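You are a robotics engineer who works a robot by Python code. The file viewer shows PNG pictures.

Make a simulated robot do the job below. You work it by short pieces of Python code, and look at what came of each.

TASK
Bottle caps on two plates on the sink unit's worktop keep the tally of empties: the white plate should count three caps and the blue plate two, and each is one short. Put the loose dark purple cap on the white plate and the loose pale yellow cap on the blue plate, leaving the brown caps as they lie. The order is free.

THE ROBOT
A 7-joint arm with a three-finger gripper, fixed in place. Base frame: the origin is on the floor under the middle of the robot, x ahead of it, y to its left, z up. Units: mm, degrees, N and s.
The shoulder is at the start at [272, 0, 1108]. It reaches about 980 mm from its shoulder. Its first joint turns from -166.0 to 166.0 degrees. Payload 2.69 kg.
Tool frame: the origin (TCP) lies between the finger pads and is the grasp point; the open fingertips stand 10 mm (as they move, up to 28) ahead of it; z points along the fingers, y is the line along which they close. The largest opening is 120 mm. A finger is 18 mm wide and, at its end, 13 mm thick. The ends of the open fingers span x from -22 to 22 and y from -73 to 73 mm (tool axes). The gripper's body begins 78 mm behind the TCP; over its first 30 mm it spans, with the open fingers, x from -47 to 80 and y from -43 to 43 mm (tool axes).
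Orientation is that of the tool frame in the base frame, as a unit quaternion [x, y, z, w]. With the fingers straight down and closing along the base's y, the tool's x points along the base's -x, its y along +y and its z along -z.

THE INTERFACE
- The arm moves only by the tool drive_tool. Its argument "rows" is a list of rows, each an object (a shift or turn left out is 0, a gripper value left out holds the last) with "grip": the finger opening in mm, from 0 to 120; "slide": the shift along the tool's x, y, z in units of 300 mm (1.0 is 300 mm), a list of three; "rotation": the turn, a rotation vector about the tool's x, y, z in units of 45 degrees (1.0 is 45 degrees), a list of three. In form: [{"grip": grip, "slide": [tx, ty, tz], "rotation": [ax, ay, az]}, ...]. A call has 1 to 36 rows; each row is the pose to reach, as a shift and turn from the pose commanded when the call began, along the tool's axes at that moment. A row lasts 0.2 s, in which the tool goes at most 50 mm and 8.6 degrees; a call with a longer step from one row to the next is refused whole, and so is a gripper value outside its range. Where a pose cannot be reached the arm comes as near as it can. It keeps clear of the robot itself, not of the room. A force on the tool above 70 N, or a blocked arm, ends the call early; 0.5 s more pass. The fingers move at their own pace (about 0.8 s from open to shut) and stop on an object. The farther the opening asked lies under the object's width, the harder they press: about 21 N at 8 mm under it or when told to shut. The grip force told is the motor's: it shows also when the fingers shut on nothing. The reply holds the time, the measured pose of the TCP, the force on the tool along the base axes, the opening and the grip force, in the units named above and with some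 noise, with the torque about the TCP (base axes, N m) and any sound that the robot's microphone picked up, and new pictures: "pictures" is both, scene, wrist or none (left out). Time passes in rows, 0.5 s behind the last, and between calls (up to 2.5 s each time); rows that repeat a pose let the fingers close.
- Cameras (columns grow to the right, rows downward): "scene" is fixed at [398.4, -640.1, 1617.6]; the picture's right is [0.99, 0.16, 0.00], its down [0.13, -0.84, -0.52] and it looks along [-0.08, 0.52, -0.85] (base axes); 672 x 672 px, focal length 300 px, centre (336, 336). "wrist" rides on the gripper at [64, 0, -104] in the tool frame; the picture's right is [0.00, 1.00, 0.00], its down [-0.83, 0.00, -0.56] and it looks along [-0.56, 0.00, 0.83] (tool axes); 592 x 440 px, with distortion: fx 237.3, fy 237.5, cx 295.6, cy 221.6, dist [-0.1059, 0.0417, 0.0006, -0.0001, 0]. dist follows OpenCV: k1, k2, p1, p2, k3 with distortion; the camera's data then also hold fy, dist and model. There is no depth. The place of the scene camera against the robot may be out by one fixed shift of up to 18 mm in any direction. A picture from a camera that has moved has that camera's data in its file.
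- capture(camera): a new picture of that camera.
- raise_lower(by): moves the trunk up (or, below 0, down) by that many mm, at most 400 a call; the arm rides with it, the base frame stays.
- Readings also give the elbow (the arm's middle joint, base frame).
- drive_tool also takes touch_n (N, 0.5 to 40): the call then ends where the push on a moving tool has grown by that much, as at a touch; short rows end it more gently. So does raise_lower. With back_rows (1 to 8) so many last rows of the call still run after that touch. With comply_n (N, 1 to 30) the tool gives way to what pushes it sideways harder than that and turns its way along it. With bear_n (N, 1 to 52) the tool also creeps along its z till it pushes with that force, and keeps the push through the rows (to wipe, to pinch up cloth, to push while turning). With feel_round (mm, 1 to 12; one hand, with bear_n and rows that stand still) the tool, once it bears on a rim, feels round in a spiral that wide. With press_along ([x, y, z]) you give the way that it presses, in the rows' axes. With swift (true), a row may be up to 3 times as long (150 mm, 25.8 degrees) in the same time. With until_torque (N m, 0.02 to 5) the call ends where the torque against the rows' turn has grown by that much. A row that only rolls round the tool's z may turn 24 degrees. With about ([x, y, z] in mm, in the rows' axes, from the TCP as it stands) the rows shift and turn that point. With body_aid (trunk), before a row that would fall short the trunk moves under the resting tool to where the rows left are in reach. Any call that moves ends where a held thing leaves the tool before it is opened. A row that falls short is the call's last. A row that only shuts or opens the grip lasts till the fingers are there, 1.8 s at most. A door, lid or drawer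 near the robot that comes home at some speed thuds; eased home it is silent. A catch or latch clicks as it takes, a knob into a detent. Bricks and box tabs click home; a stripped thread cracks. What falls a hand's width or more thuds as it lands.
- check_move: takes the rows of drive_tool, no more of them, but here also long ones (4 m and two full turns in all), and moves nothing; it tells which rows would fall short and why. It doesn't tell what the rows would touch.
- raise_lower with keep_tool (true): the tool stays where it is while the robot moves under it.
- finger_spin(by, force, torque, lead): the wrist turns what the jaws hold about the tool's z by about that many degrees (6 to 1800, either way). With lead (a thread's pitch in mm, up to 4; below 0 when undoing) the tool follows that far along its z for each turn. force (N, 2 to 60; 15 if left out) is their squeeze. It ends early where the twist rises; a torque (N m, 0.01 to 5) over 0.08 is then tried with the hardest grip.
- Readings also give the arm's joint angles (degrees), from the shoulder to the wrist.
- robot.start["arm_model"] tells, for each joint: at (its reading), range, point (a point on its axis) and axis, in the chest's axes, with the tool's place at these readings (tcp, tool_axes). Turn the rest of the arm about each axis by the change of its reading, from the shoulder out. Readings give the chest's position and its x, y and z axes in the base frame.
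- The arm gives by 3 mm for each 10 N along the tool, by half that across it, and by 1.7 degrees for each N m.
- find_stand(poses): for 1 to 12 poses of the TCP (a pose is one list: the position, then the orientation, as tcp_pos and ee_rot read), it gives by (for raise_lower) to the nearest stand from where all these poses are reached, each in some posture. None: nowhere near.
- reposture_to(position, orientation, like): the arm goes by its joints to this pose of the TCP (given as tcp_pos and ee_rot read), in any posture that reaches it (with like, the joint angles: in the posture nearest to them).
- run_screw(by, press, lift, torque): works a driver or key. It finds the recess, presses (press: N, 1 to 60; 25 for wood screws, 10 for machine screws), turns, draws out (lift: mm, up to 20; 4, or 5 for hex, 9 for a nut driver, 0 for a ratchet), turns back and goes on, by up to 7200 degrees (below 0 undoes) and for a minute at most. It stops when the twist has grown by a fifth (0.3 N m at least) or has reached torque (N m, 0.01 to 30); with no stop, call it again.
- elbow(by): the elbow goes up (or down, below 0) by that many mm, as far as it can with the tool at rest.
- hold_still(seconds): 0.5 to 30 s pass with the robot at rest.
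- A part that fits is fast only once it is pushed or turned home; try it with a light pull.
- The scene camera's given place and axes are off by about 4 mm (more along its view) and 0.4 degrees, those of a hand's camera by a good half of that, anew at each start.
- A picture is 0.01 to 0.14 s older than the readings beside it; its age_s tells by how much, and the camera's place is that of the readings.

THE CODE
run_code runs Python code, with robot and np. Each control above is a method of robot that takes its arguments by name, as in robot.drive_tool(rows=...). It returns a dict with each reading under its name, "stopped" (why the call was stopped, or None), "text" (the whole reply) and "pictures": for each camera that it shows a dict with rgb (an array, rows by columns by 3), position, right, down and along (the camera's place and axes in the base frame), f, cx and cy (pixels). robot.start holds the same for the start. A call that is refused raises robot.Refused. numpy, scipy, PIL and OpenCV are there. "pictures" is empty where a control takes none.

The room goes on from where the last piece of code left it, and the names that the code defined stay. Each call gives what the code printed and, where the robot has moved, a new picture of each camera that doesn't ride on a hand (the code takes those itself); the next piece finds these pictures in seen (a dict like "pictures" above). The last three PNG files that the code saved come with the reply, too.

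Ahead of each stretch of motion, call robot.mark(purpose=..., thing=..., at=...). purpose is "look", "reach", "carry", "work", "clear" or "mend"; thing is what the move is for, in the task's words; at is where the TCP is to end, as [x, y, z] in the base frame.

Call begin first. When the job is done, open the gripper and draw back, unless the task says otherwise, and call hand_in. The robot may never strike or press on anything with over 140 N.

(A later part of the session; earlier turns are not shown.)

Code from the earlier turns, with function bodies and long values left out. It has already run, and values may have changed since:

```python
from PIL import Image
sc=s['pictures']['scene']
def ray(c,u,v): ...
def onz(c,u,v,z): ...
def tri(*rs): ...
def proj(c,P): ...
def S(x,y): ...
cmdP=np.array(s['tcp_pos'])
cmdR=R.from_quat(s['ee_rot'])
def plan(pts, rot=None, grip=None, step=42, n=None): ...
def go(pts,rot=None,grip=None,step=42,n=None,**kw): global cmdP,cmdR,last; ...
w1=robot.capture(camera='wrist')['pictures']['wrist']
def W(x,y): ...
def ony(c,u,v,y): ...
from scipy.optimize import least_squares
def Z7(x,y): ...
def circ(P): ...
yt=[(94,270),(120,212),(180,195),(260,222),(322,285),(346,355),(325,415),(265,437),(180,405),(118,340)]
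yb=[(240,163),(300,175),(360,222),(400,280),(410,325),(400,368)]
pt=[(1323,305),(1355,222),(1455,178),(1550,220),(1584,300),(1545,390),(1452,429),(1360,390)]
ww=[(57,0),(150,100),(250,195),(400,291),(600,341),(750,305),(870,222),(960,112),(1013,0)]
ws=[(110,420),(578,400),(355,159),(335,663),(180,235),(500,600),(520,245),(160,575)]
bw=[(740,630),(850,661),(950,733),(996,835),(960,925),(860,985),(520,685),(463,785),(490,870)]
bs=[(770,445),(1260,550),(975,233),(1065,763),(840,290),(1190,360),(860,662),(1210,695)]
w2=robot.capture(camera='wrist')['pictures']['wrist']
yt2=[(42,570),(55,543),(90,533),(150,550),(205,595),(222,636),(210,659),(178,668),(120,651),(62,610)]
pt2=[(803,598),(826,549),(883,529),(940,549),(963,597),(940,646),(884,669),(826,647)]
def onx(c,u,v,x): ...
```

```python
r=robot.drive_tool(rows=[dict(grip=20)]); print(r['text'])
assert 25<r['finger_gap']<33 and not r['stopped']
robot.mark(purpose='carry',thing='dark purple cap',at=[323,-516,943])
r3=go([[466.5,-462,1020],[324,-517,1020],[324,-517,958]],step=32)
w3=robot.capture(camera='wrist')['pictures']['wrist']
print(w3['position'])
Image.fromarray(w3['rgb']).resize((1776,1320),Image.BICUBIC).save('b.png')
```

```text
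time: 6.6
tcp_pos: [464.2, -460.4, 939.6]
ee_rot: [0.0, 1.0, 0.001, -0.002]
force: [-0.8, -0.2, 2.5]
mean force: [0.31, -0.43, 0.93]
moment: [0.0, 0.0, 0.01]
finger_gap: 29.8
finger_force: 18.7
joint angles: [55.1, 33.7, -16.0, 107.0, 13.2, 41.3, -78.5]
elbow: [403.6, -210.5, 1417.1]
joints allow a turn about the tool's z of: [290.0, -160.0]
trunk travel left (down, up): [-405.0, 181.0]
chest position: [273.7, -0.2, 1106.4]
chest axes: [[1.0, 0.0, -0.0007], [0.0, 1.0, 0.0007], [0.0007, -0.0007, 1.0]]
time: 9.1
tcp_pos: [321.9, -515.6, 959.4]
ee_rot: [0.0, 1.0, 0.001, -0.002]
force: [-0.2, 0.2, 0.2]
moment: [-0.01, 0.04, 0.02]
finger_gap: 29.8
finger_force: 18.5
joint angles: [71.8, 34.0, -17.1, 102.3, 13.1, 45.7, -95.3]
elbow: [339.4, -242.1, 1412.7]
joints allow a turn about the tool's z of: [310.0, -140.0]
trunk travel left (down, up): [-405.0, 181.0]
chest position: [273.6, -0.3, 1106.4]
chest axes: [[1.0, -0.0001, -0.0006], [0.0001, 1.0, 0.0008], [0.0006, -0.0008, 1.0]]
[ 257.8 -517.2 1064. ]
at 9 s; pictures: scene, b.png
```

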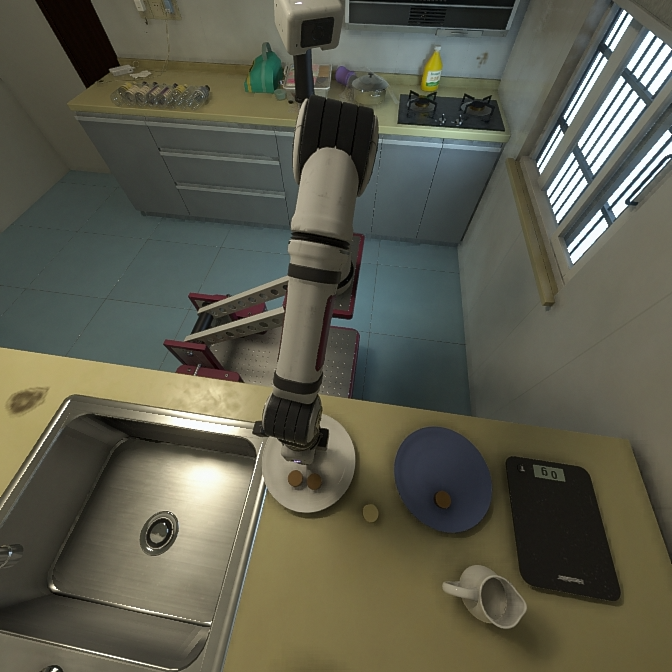

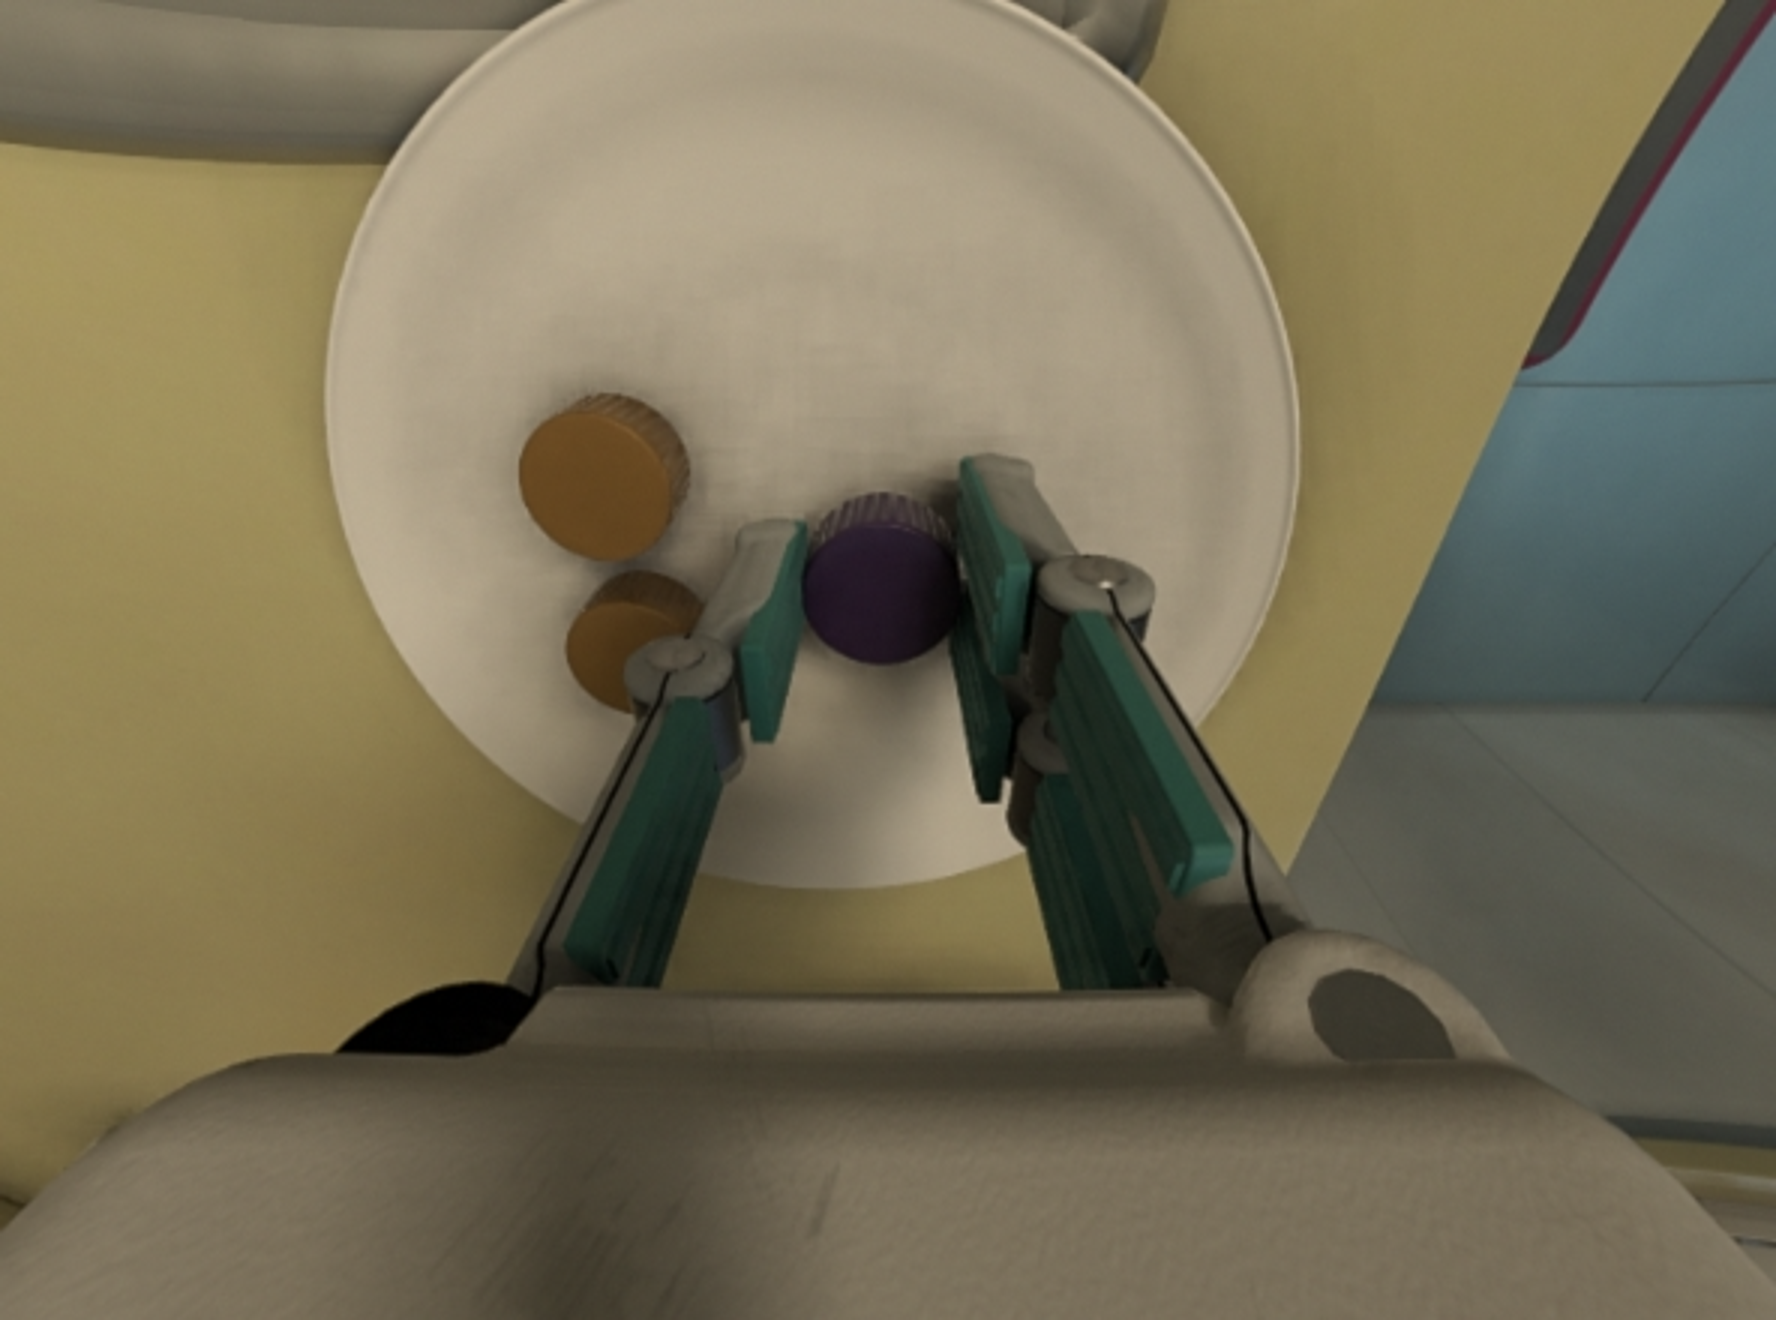

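```python
bt=[(519,470),(540,427),(585,412),(640,435),(673,500),(655,543),(608,561),(548,533)]
for z in (926,930,934): print(z,circ([onz(w3,*W(*p),z) for p in bt]))
def lower(d,per=2.0,tn=2.5):
    global cmdP,cmdR,last
    n=int(np.ceil(d/per))
    rows=[dict(slide=(cmdR.inv().apply([0,0,-d*i/n])/300).tolist()) for i in range(1,n+1)]
    last=robot.drive_tool(rows=rows,touch_n=tn); print(last['text'],last['stopped'])
    if last['stopped']: cmdP=np.array(last['tcp_pos'])
    else: cmdP=cmdP-[0,0,d]
    return last
r4=lower(20)
w4=robot.capture(camera='wrist')['pictures']['wrist']
Image.fromarray(w4['rgb']).resize((1776,1320),Image.BICUBIC).save('b.png')
```

```text
926 (array([ 306.7, -576.3]), np.float64(15.7), np.float64(0.11))
930 (array([ 305.3, -574.5]), np.float64(15.3), np.float64(0.11))
934 (array([ 303.9, -572.8]), np.float64(14.8), np.float64(0.1))
time: 11.2
tcp_pos: [321.1, -514.8, 946.9]
ee_rot: [0.0, 1.0, 0.001, -0.001]
force: [-0.6, 0.2, 0.4]
moment: [0.0, -0.02, -0.03]
finger_gap: 29.8
finger_force: 18.5
joint angles: [72.1, 35.1, -16.6, 102.9, 13.5, 44.0, -95.6]
elbow: [340.9, -247.6, 1410.2]
joints allow a turn about the tool's z of: [310.0, -140.0]
trunk travel left (down, up): [-405.0, 181.0]
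chest position: [273.6, -0.3, 1106.4]
chest axes: [[1.0, 0.0, -0.0006], [0.0, 1.0, 0.0008], [0.0006, -0.0008, 1.0]]
stopped in row 8: the force on the tool changed by as much as was asked; the commanded pose now lies on the row's line, as far along as the tool got stopped in row 8: the force on the tool changed by as much as was asked; the commanded pose now lies on the row's line, as far along as the tool got
at 11 s; pictures: scene, b.png
```

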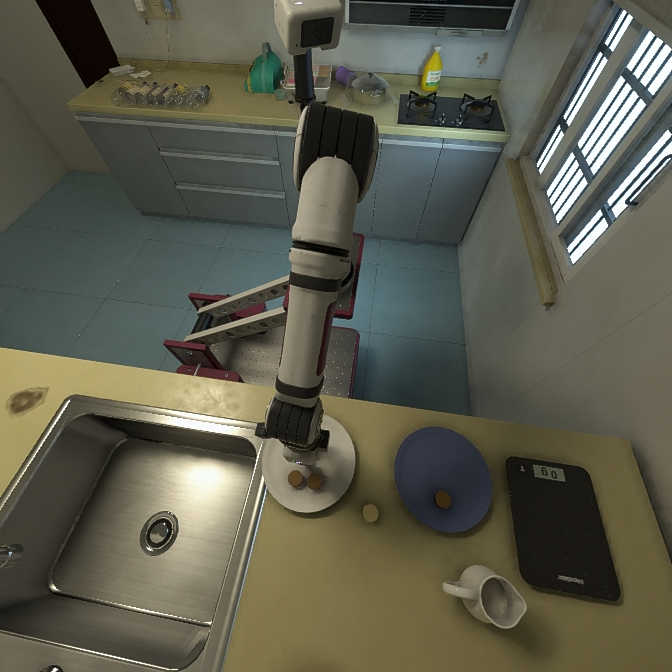

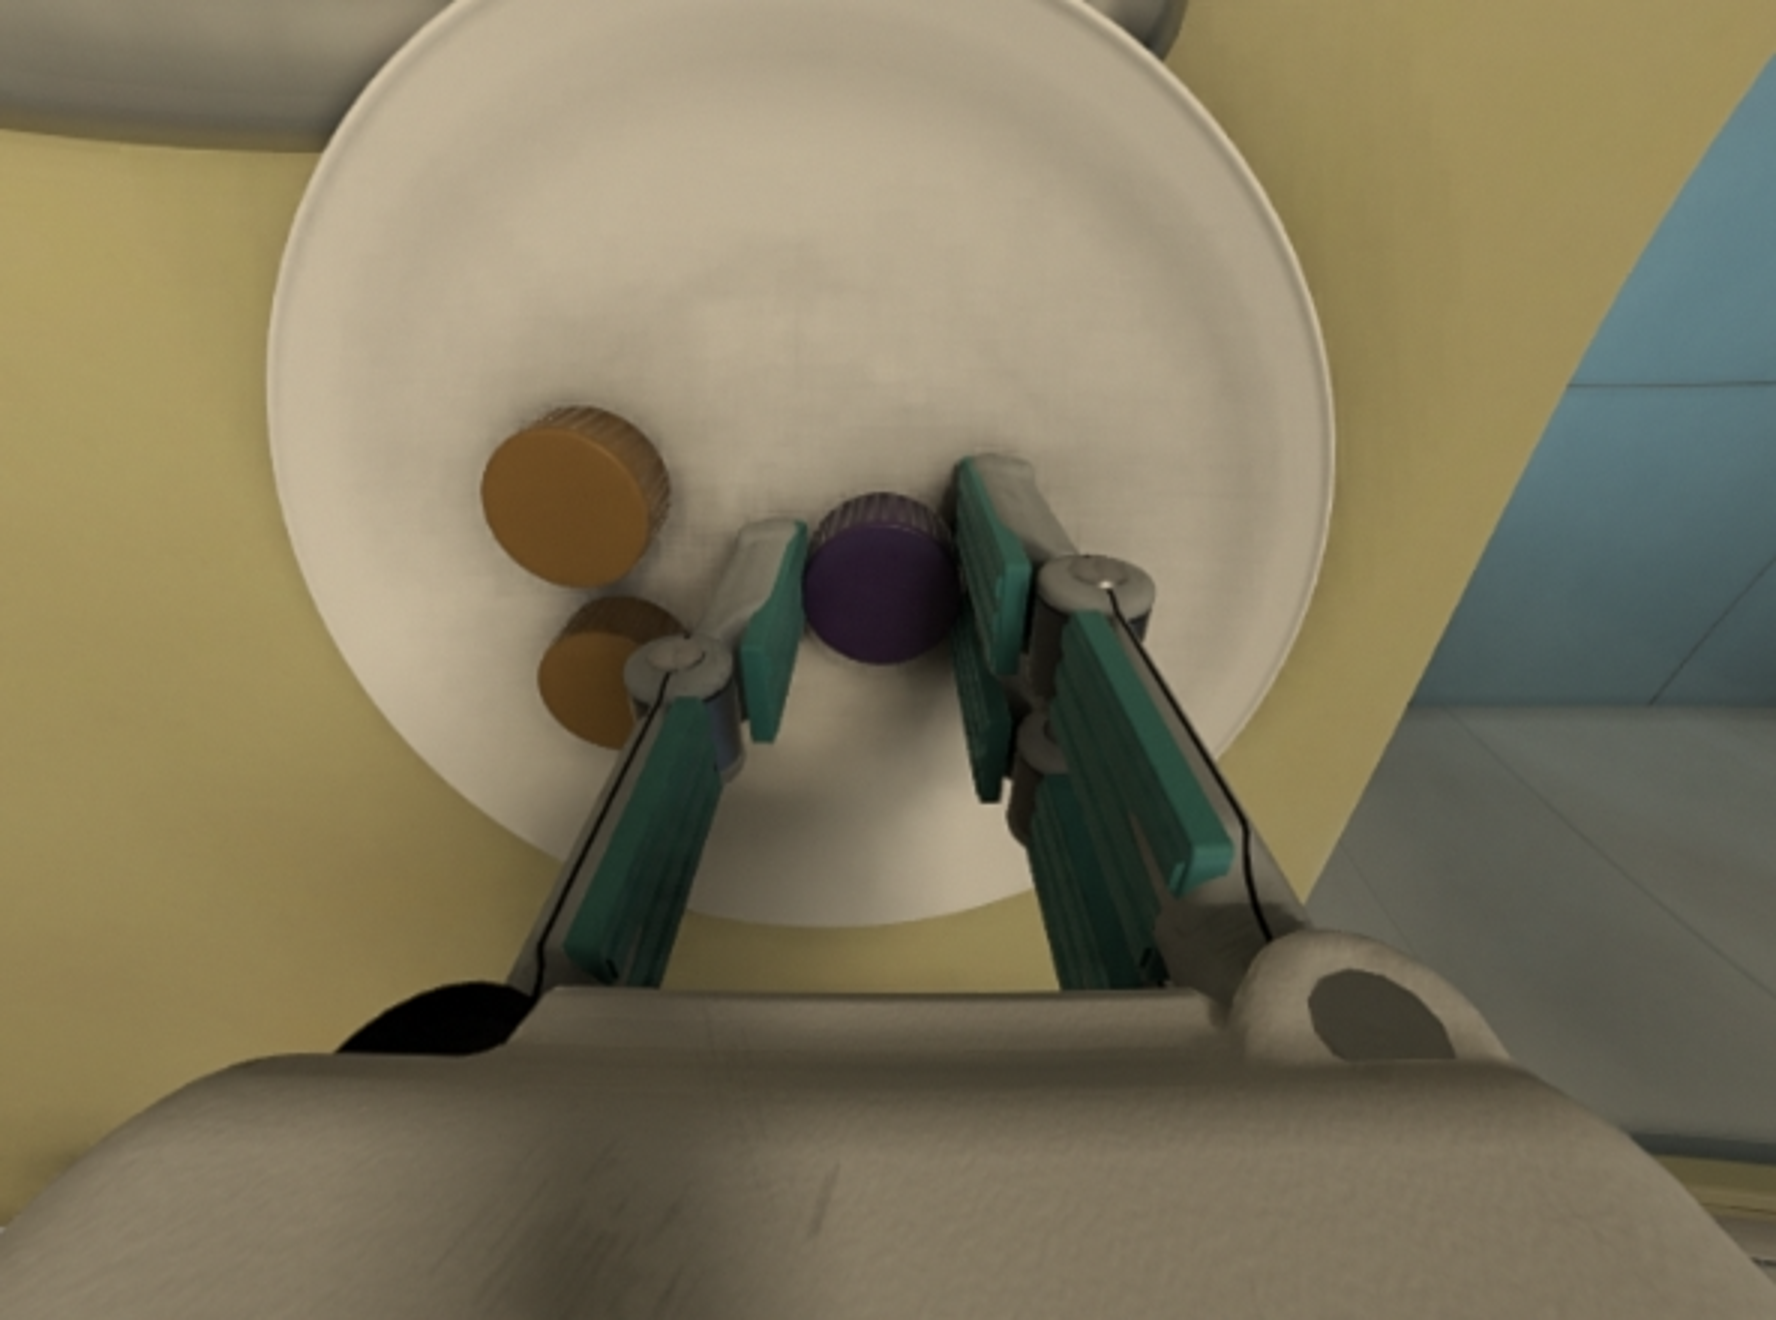

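```python
cmdP=np.array([324,-517,946.])
robot.mark(purpose='clear',thing='dark purple cap',at=[322,-515,947])
r=robot.drive_tool(rows=[dict(grip=48)]); print(r['finger_gap'],r['force'],r['tcp_pos'])
assert r['finger_gap']>44
robot.mark(purpose='reach',thing='pale yellow cap',at=[464.5,-610,940])
r5=go([[324,-517,1040],[466.5,-611.5,1045],[466.5,-611.5,1000],[466.5,-611.5,938.5]],step=32)
w5=robot.capture(camera='wrist')['pictures']['wrist']
print(w5['position'])
Image.fromarray(w5['rgb']).resize((1776,1320),Image.BICUBIC).save('b.png')
```

```text
48.4 [0.3, -1.4, 0.1] [322.6, -516.7, 945.4]
time: 15.0
tcp_pos: [463.9, -611.2, 937.4]
ee_rot: [0.0, 1.0, 0.002, -0.002]
force: [0.8, -0.2, 1.0]
moment: [0.02, 0.01, 0.01]
finger_gap: 48.4
finger_force: 0.1
joint angles: [64.5, 50.9, -14.5, 72.4, 13.1, 58.4, -80.7]
elbow: [405.1, -300.0, 1325.4]
joints allow a turn about the tool's z of: [280.0, -130.0]
trunk travel left (down, up): [-405.0, 181.0]
chest position: [273.8, -0.5, 1106.4]
chest axes: [[1.0, 0.0, -0.0007], [0.0, 1.0, 0.001], [0.0007, -0.001, 1.0]]
[ 400.7 -611.1 1041.3]
at 15 s; pictures: scene, b.png
```

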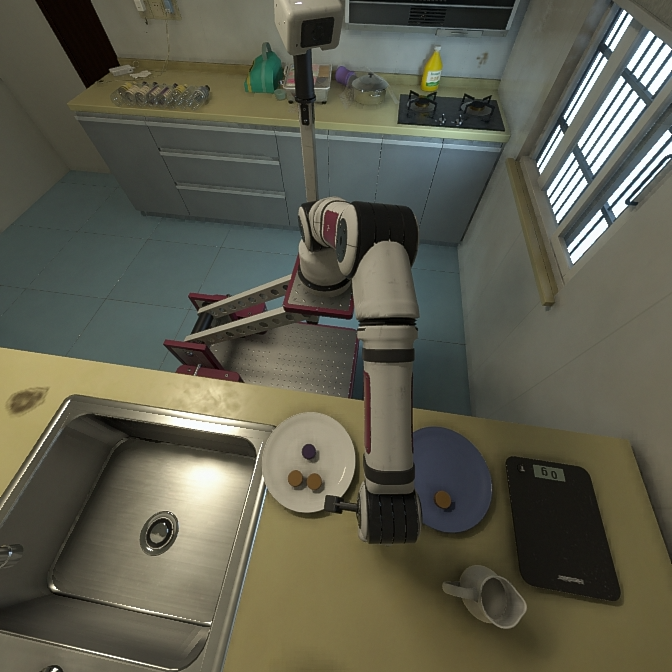

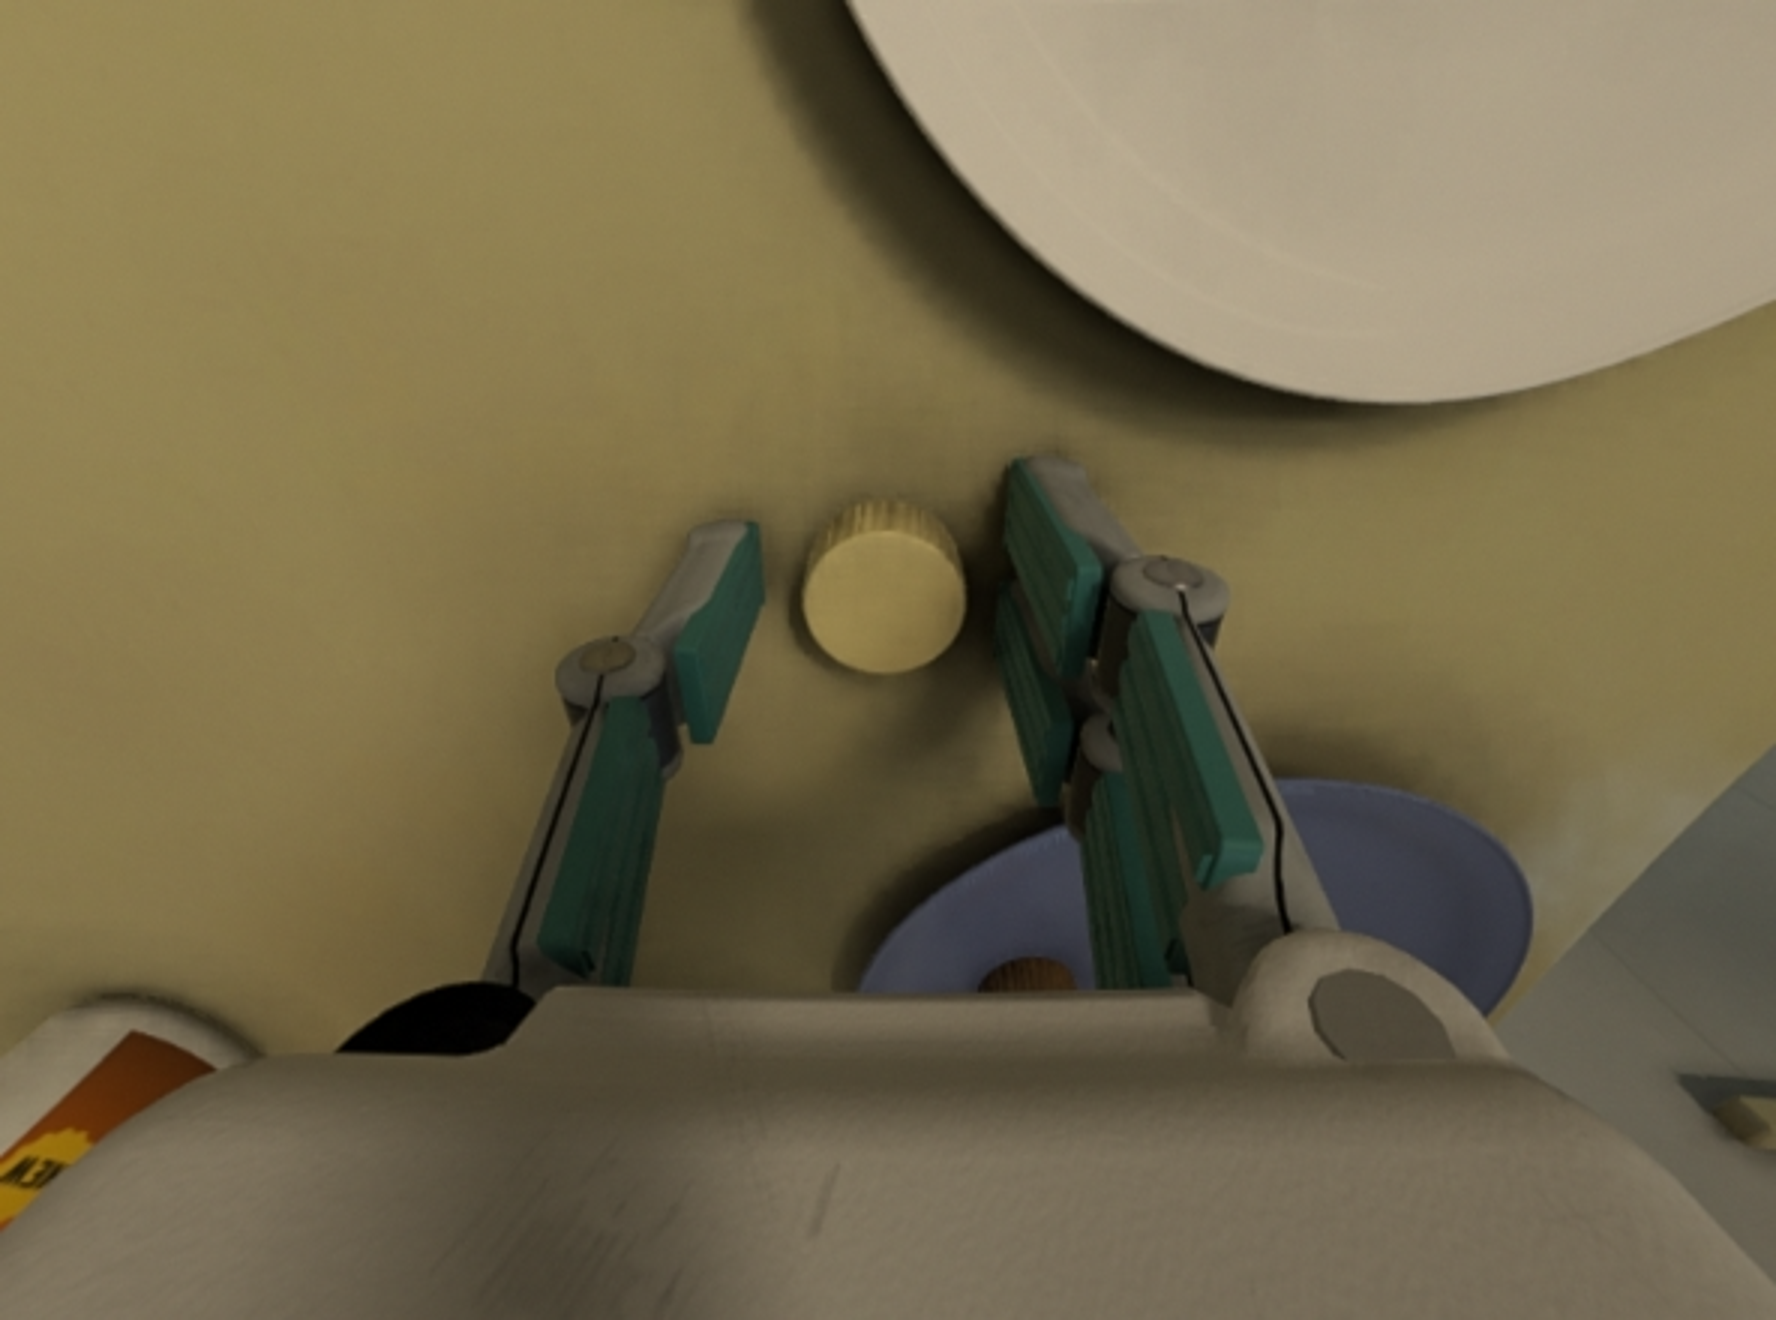

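```python
up=[0,0,-1/300]
r=robot.drive_tool(rows=[dict(grip=36,slide=up),dict(grip=20,slide=up)]); print(r['text'])
cmdP=cmdP+[0,0,1]
assert 25<r['finger_gap']<33 and not r['stopped']
robot.mark(purpose='carry',thing='pale yellow cap',at=[604,-504,946])
r6=go([[466.5,-611.5,1025],[606,-505,1025],[606,-505,957]],step=34)
w6=robot.capture(camera='wrist')['pictures']['wrist']
Image.fromarray(w6['rgb']).resize((1776,1320),Image.BICUBIC).save('b.png')
```

```text
time: 15.9
tcp_pos: [463.8, -611.4, 937.9]
ee_rot: [0.0, 1.0, 0.002, -0.002]
force: [0.1, 0.0, 0.1]
moment: [-0.02, -0.03, 0.01]
finger_gap: 29.9
finger_force: 18.0
joint angles: [64.4, 50.9, -14.6, 72.3, 13.0, 58.6, -80.6]
elbow: [403.0, -301.0, 1327.5]
joints allow a turn about the tool's z of: [280.0, -130.0]
trunk travel left (down, up): [-405.0, 181.0]
chest position: [273.8, -0.5, 1106.4]
chest axes: [[1.0, 0.0, -0.0007], [0.0, 1.0, 0.001], [0.0007, -0.001, 1.0]]
time: 18.6
tcp_pos: [603.8, -504.1, 956.3]
ee_rot: [0.0, 1.0, 0.003, 0.001]
force: [-0.9, -0.5, 0.4]
moment: [0.01, 0.0, 0.01]
finger_gap: 29.9
finger_force: 18.8
joint angles: [47.2, 44.4, -15.4, 82.2, 13.3, 55.3, -66.0]
elbow: [468.0, -228.6, 1361.2]
joints allow a turn about the tool's z of: [270.0, -150.0]
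trunk travel left (down, up): [-405.0, 181.0]
chest position: [273.8, -0.2, 1106.5]
chest axes: [[1.0, 0.0001, -0.0008], [-0.0001, 1.0, 0.0008], [0.0008, -0.0008, 1.0]]
at 19 s; pictures: scene, b.png
```

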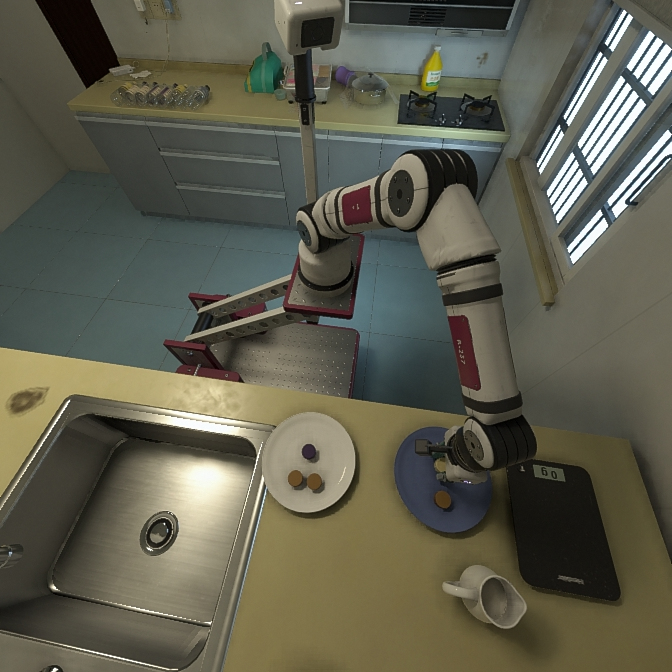

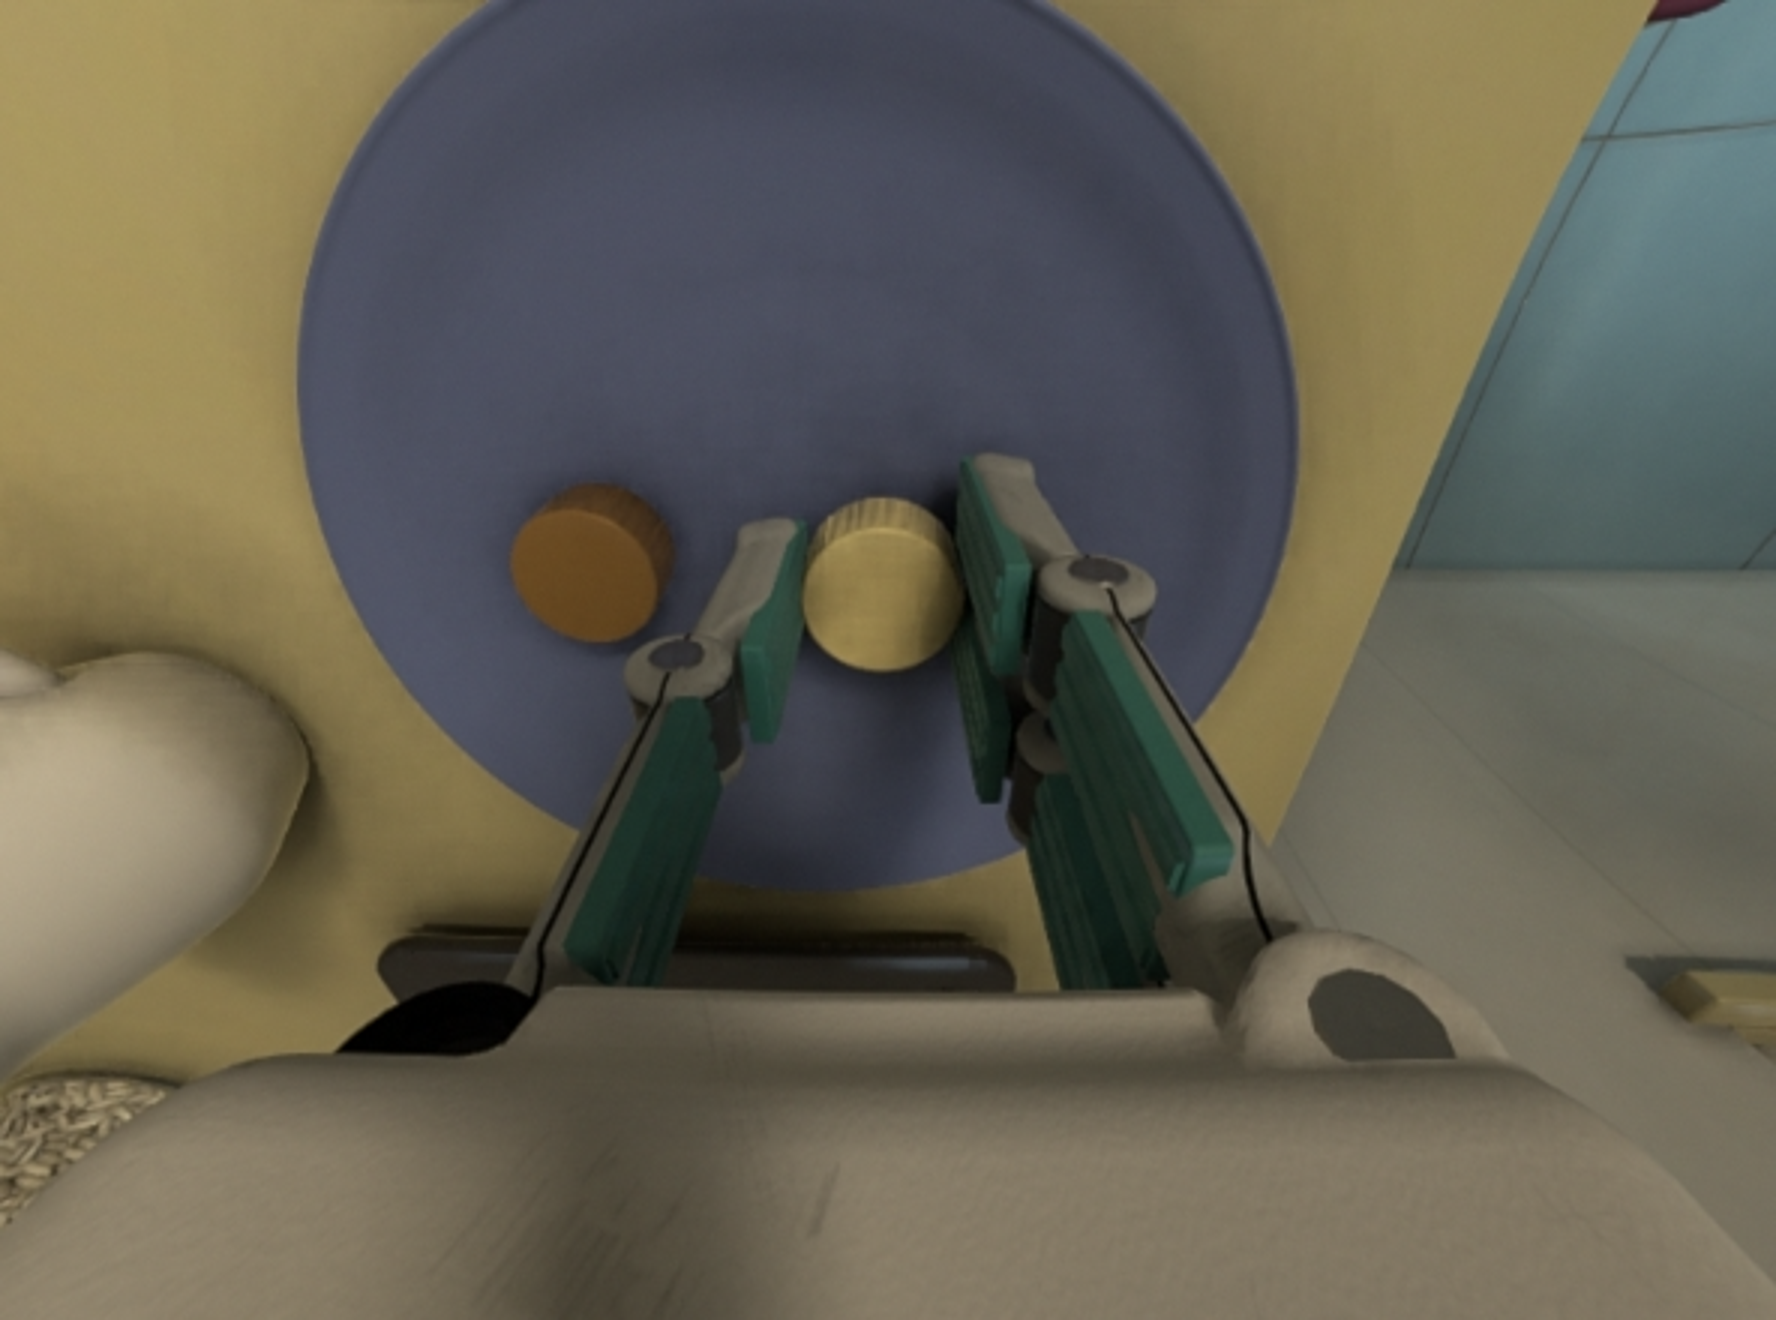

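```python
r7=lower(18)
assert r7['stopped'] and 941<r7['tcp_pos'][2]<949
robot.mark(purpose='clear',thing='pale yellow cap',at=[604,-400,1100])
r=robot.drive_tool(rows=[dict(grip=48)]); print(r['finger_gap'],r['force'],r['tcp_pos'])
assert r['finger_gap']>44
rows,P,rot=plan([cmdP+[0,0,110],[604,-400,1100]],step=36)
for row in rows:
    if -row['slide'][2]*300>55: row['grip']=120
r=robot.drive_tool(rows=rows); print(r['text']); cmdP=P
f=robot.capture(camera='scene')['pictures']['scene']
Image.fromarray(f['rgb']).crop((240,380,540,580)).resize((1500,1000),Image.BICUBIC).save('a.png')
Image.fromarray(robot.capture(camera='wrist')['pictures']['wrist']['rgb']).resize((1184,880),Image.BICUBIC).save('b.png')
```

```text
time: 20.7
tcp_pos: [603.4, -504.2, 944.2]
ee_rot: [0.0, 1.0, 0.003, 0.001]
force: [0.8, -0.3, 0.0]
moment: [-0.04, -0.03, 0.01]
finger_gap: 29.9
finger_force: 19.0
joint angles: [47.3, 45.2, -15.1, 82.8, 13.5, 53.9, -66.0]
elbow: [469.2, -230.3, 1357.2]
joints allow a turn about the tool's z of: [270.0, -150.0]
trunk travel left (down, up): [-405.0, 181.0]
chest position: [273.8, -0.3, 1106.4]
chest axes: [[1.0, 0.0, -0.0009], [0.0, 1.0, 0.0008], [0.0009, -0.0008, 1.0]]
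stopped in row 8: the force on the tool changed by as much as was asked; the commanded pose now lies on the row's line, as far along as the tool got stopped in row 8: the force on the tool changed by as much as was asked; the commanded pose now lies on the row's line, as far along as the tool got
48.7 [-0.7, 0.1, -0.8] [603.0, -504.1, 944.3]
time: 23.4
tcp_pos: [605.5, -400.1, 1099.8]
ee_rot: [0.0, 1.0, 0.001, 0.001]
force: [-0.8, 0.0, -0.2]
moment: [0.01, 0.0, -0.01]
finger_gap: 119.7
finger_force: 0.0
joint angles: [37.7, 23.8, -16.8, 92.6, 7.6, 64.6, -56.5]
elbow: [415.0, -123.5, 1449.2]
joints allow a turn about the tool's z of: [270.0, -130.0]
trunk travel left (down, up): [-405.0, 181.0]
chest position: [273.8, 0.1, 1106.5]
chest axes: [[1.0, -0.0001, -0.0008], [0.0001, 1.0, 0.0005], [0.0008, -0.0005, 1.0]]
at 23 s; pictures: scene, a.png, b.png
```

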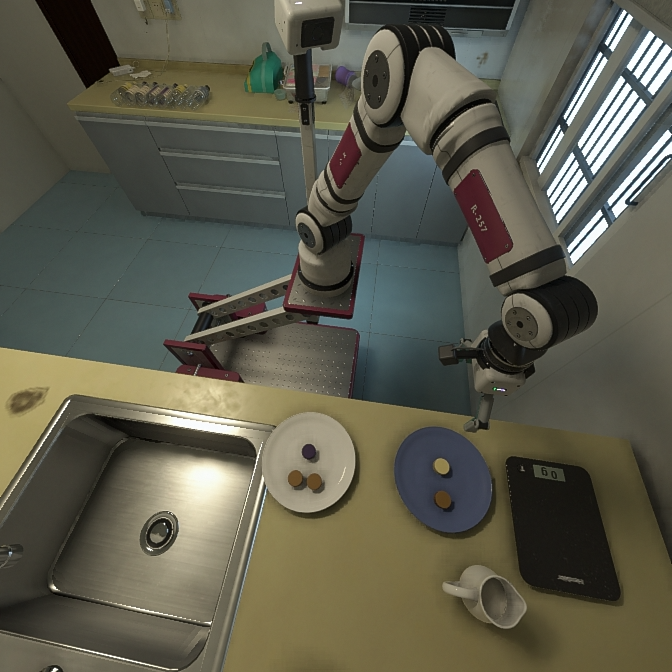

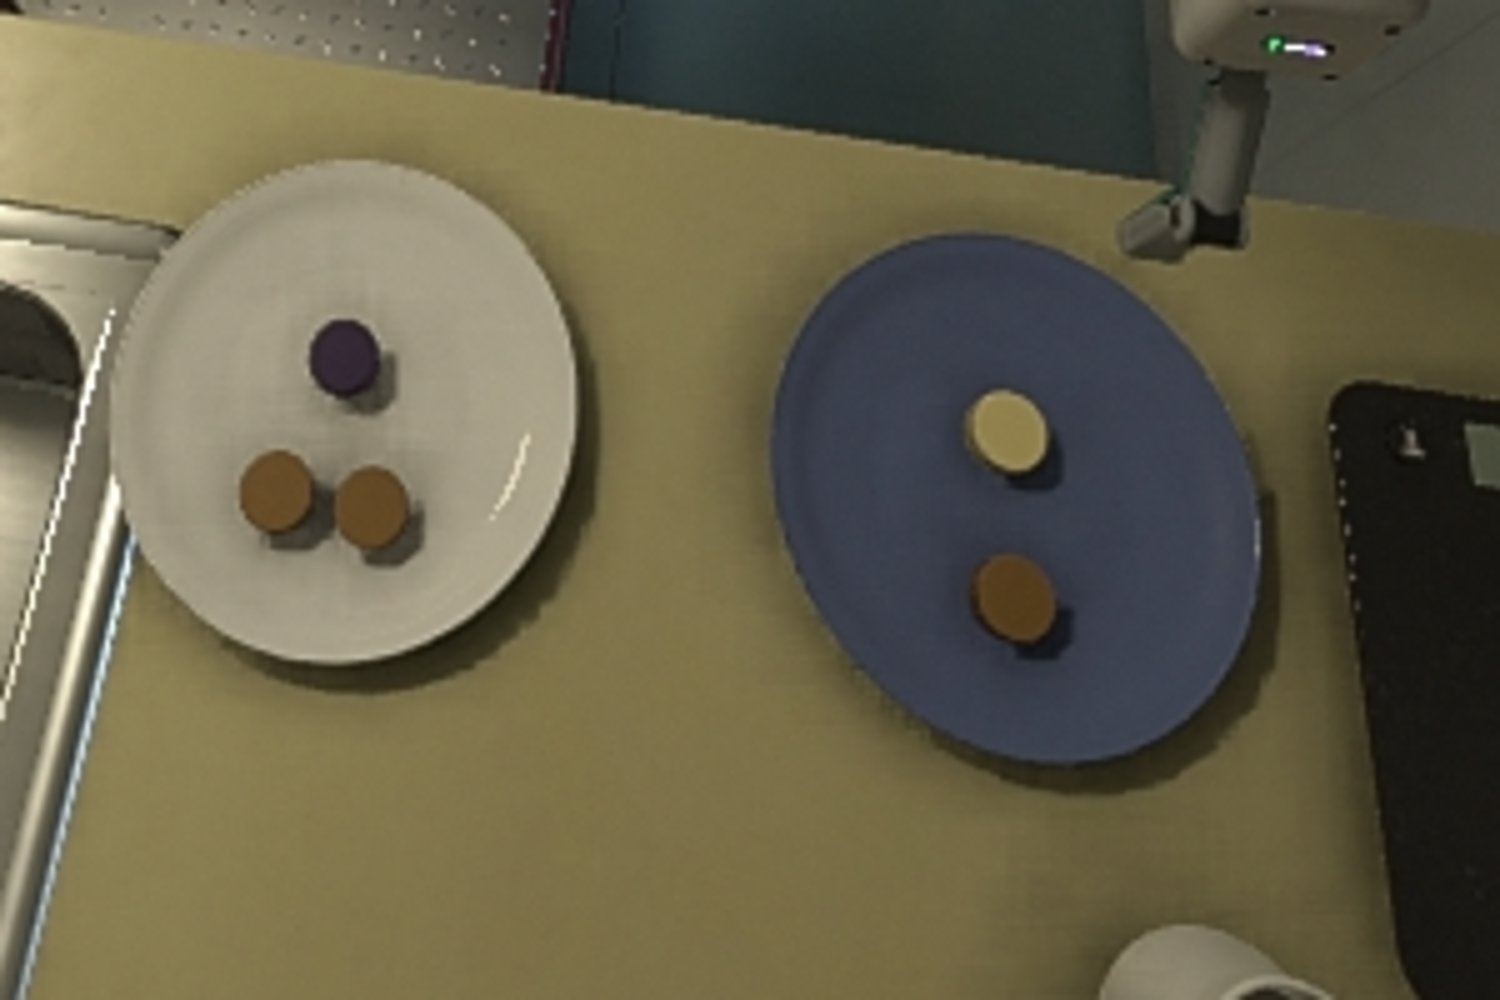

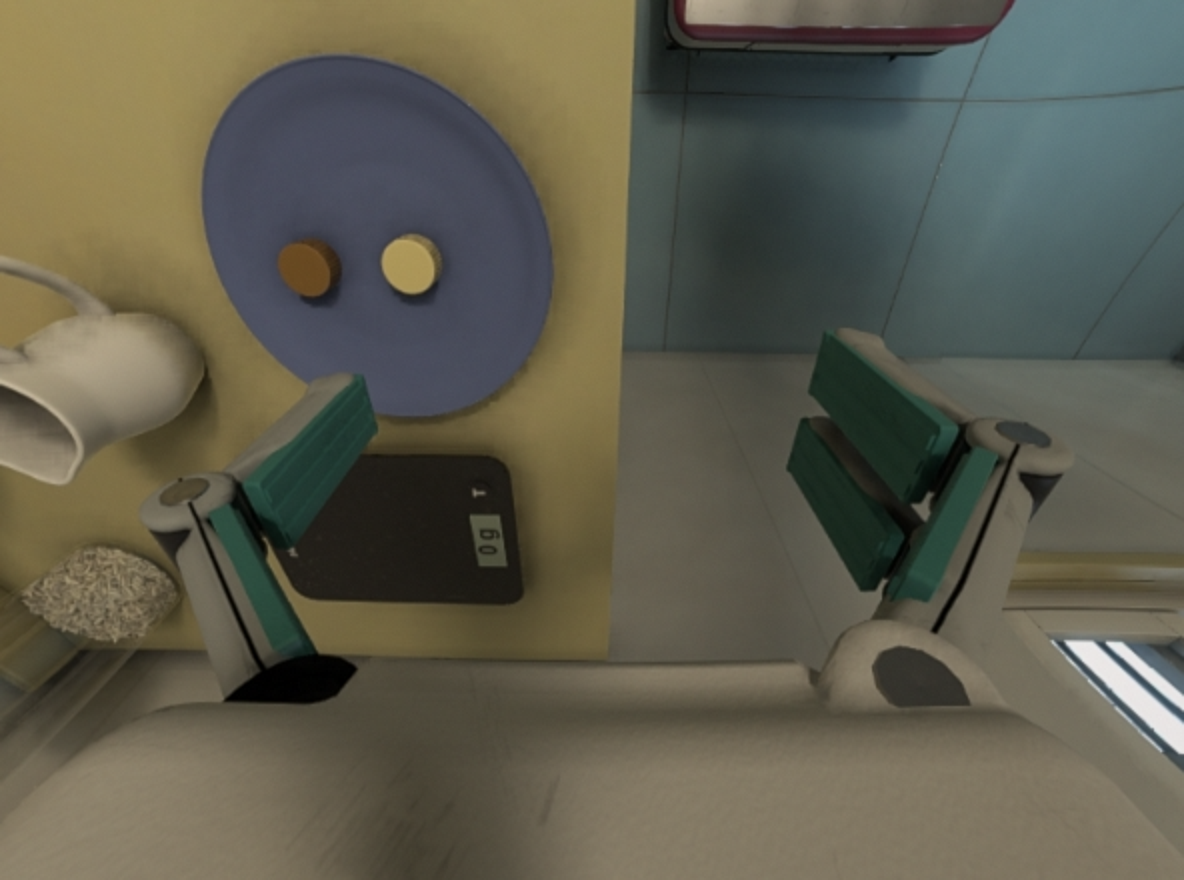

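Request:
hand_in()

```text
Handed in.
```

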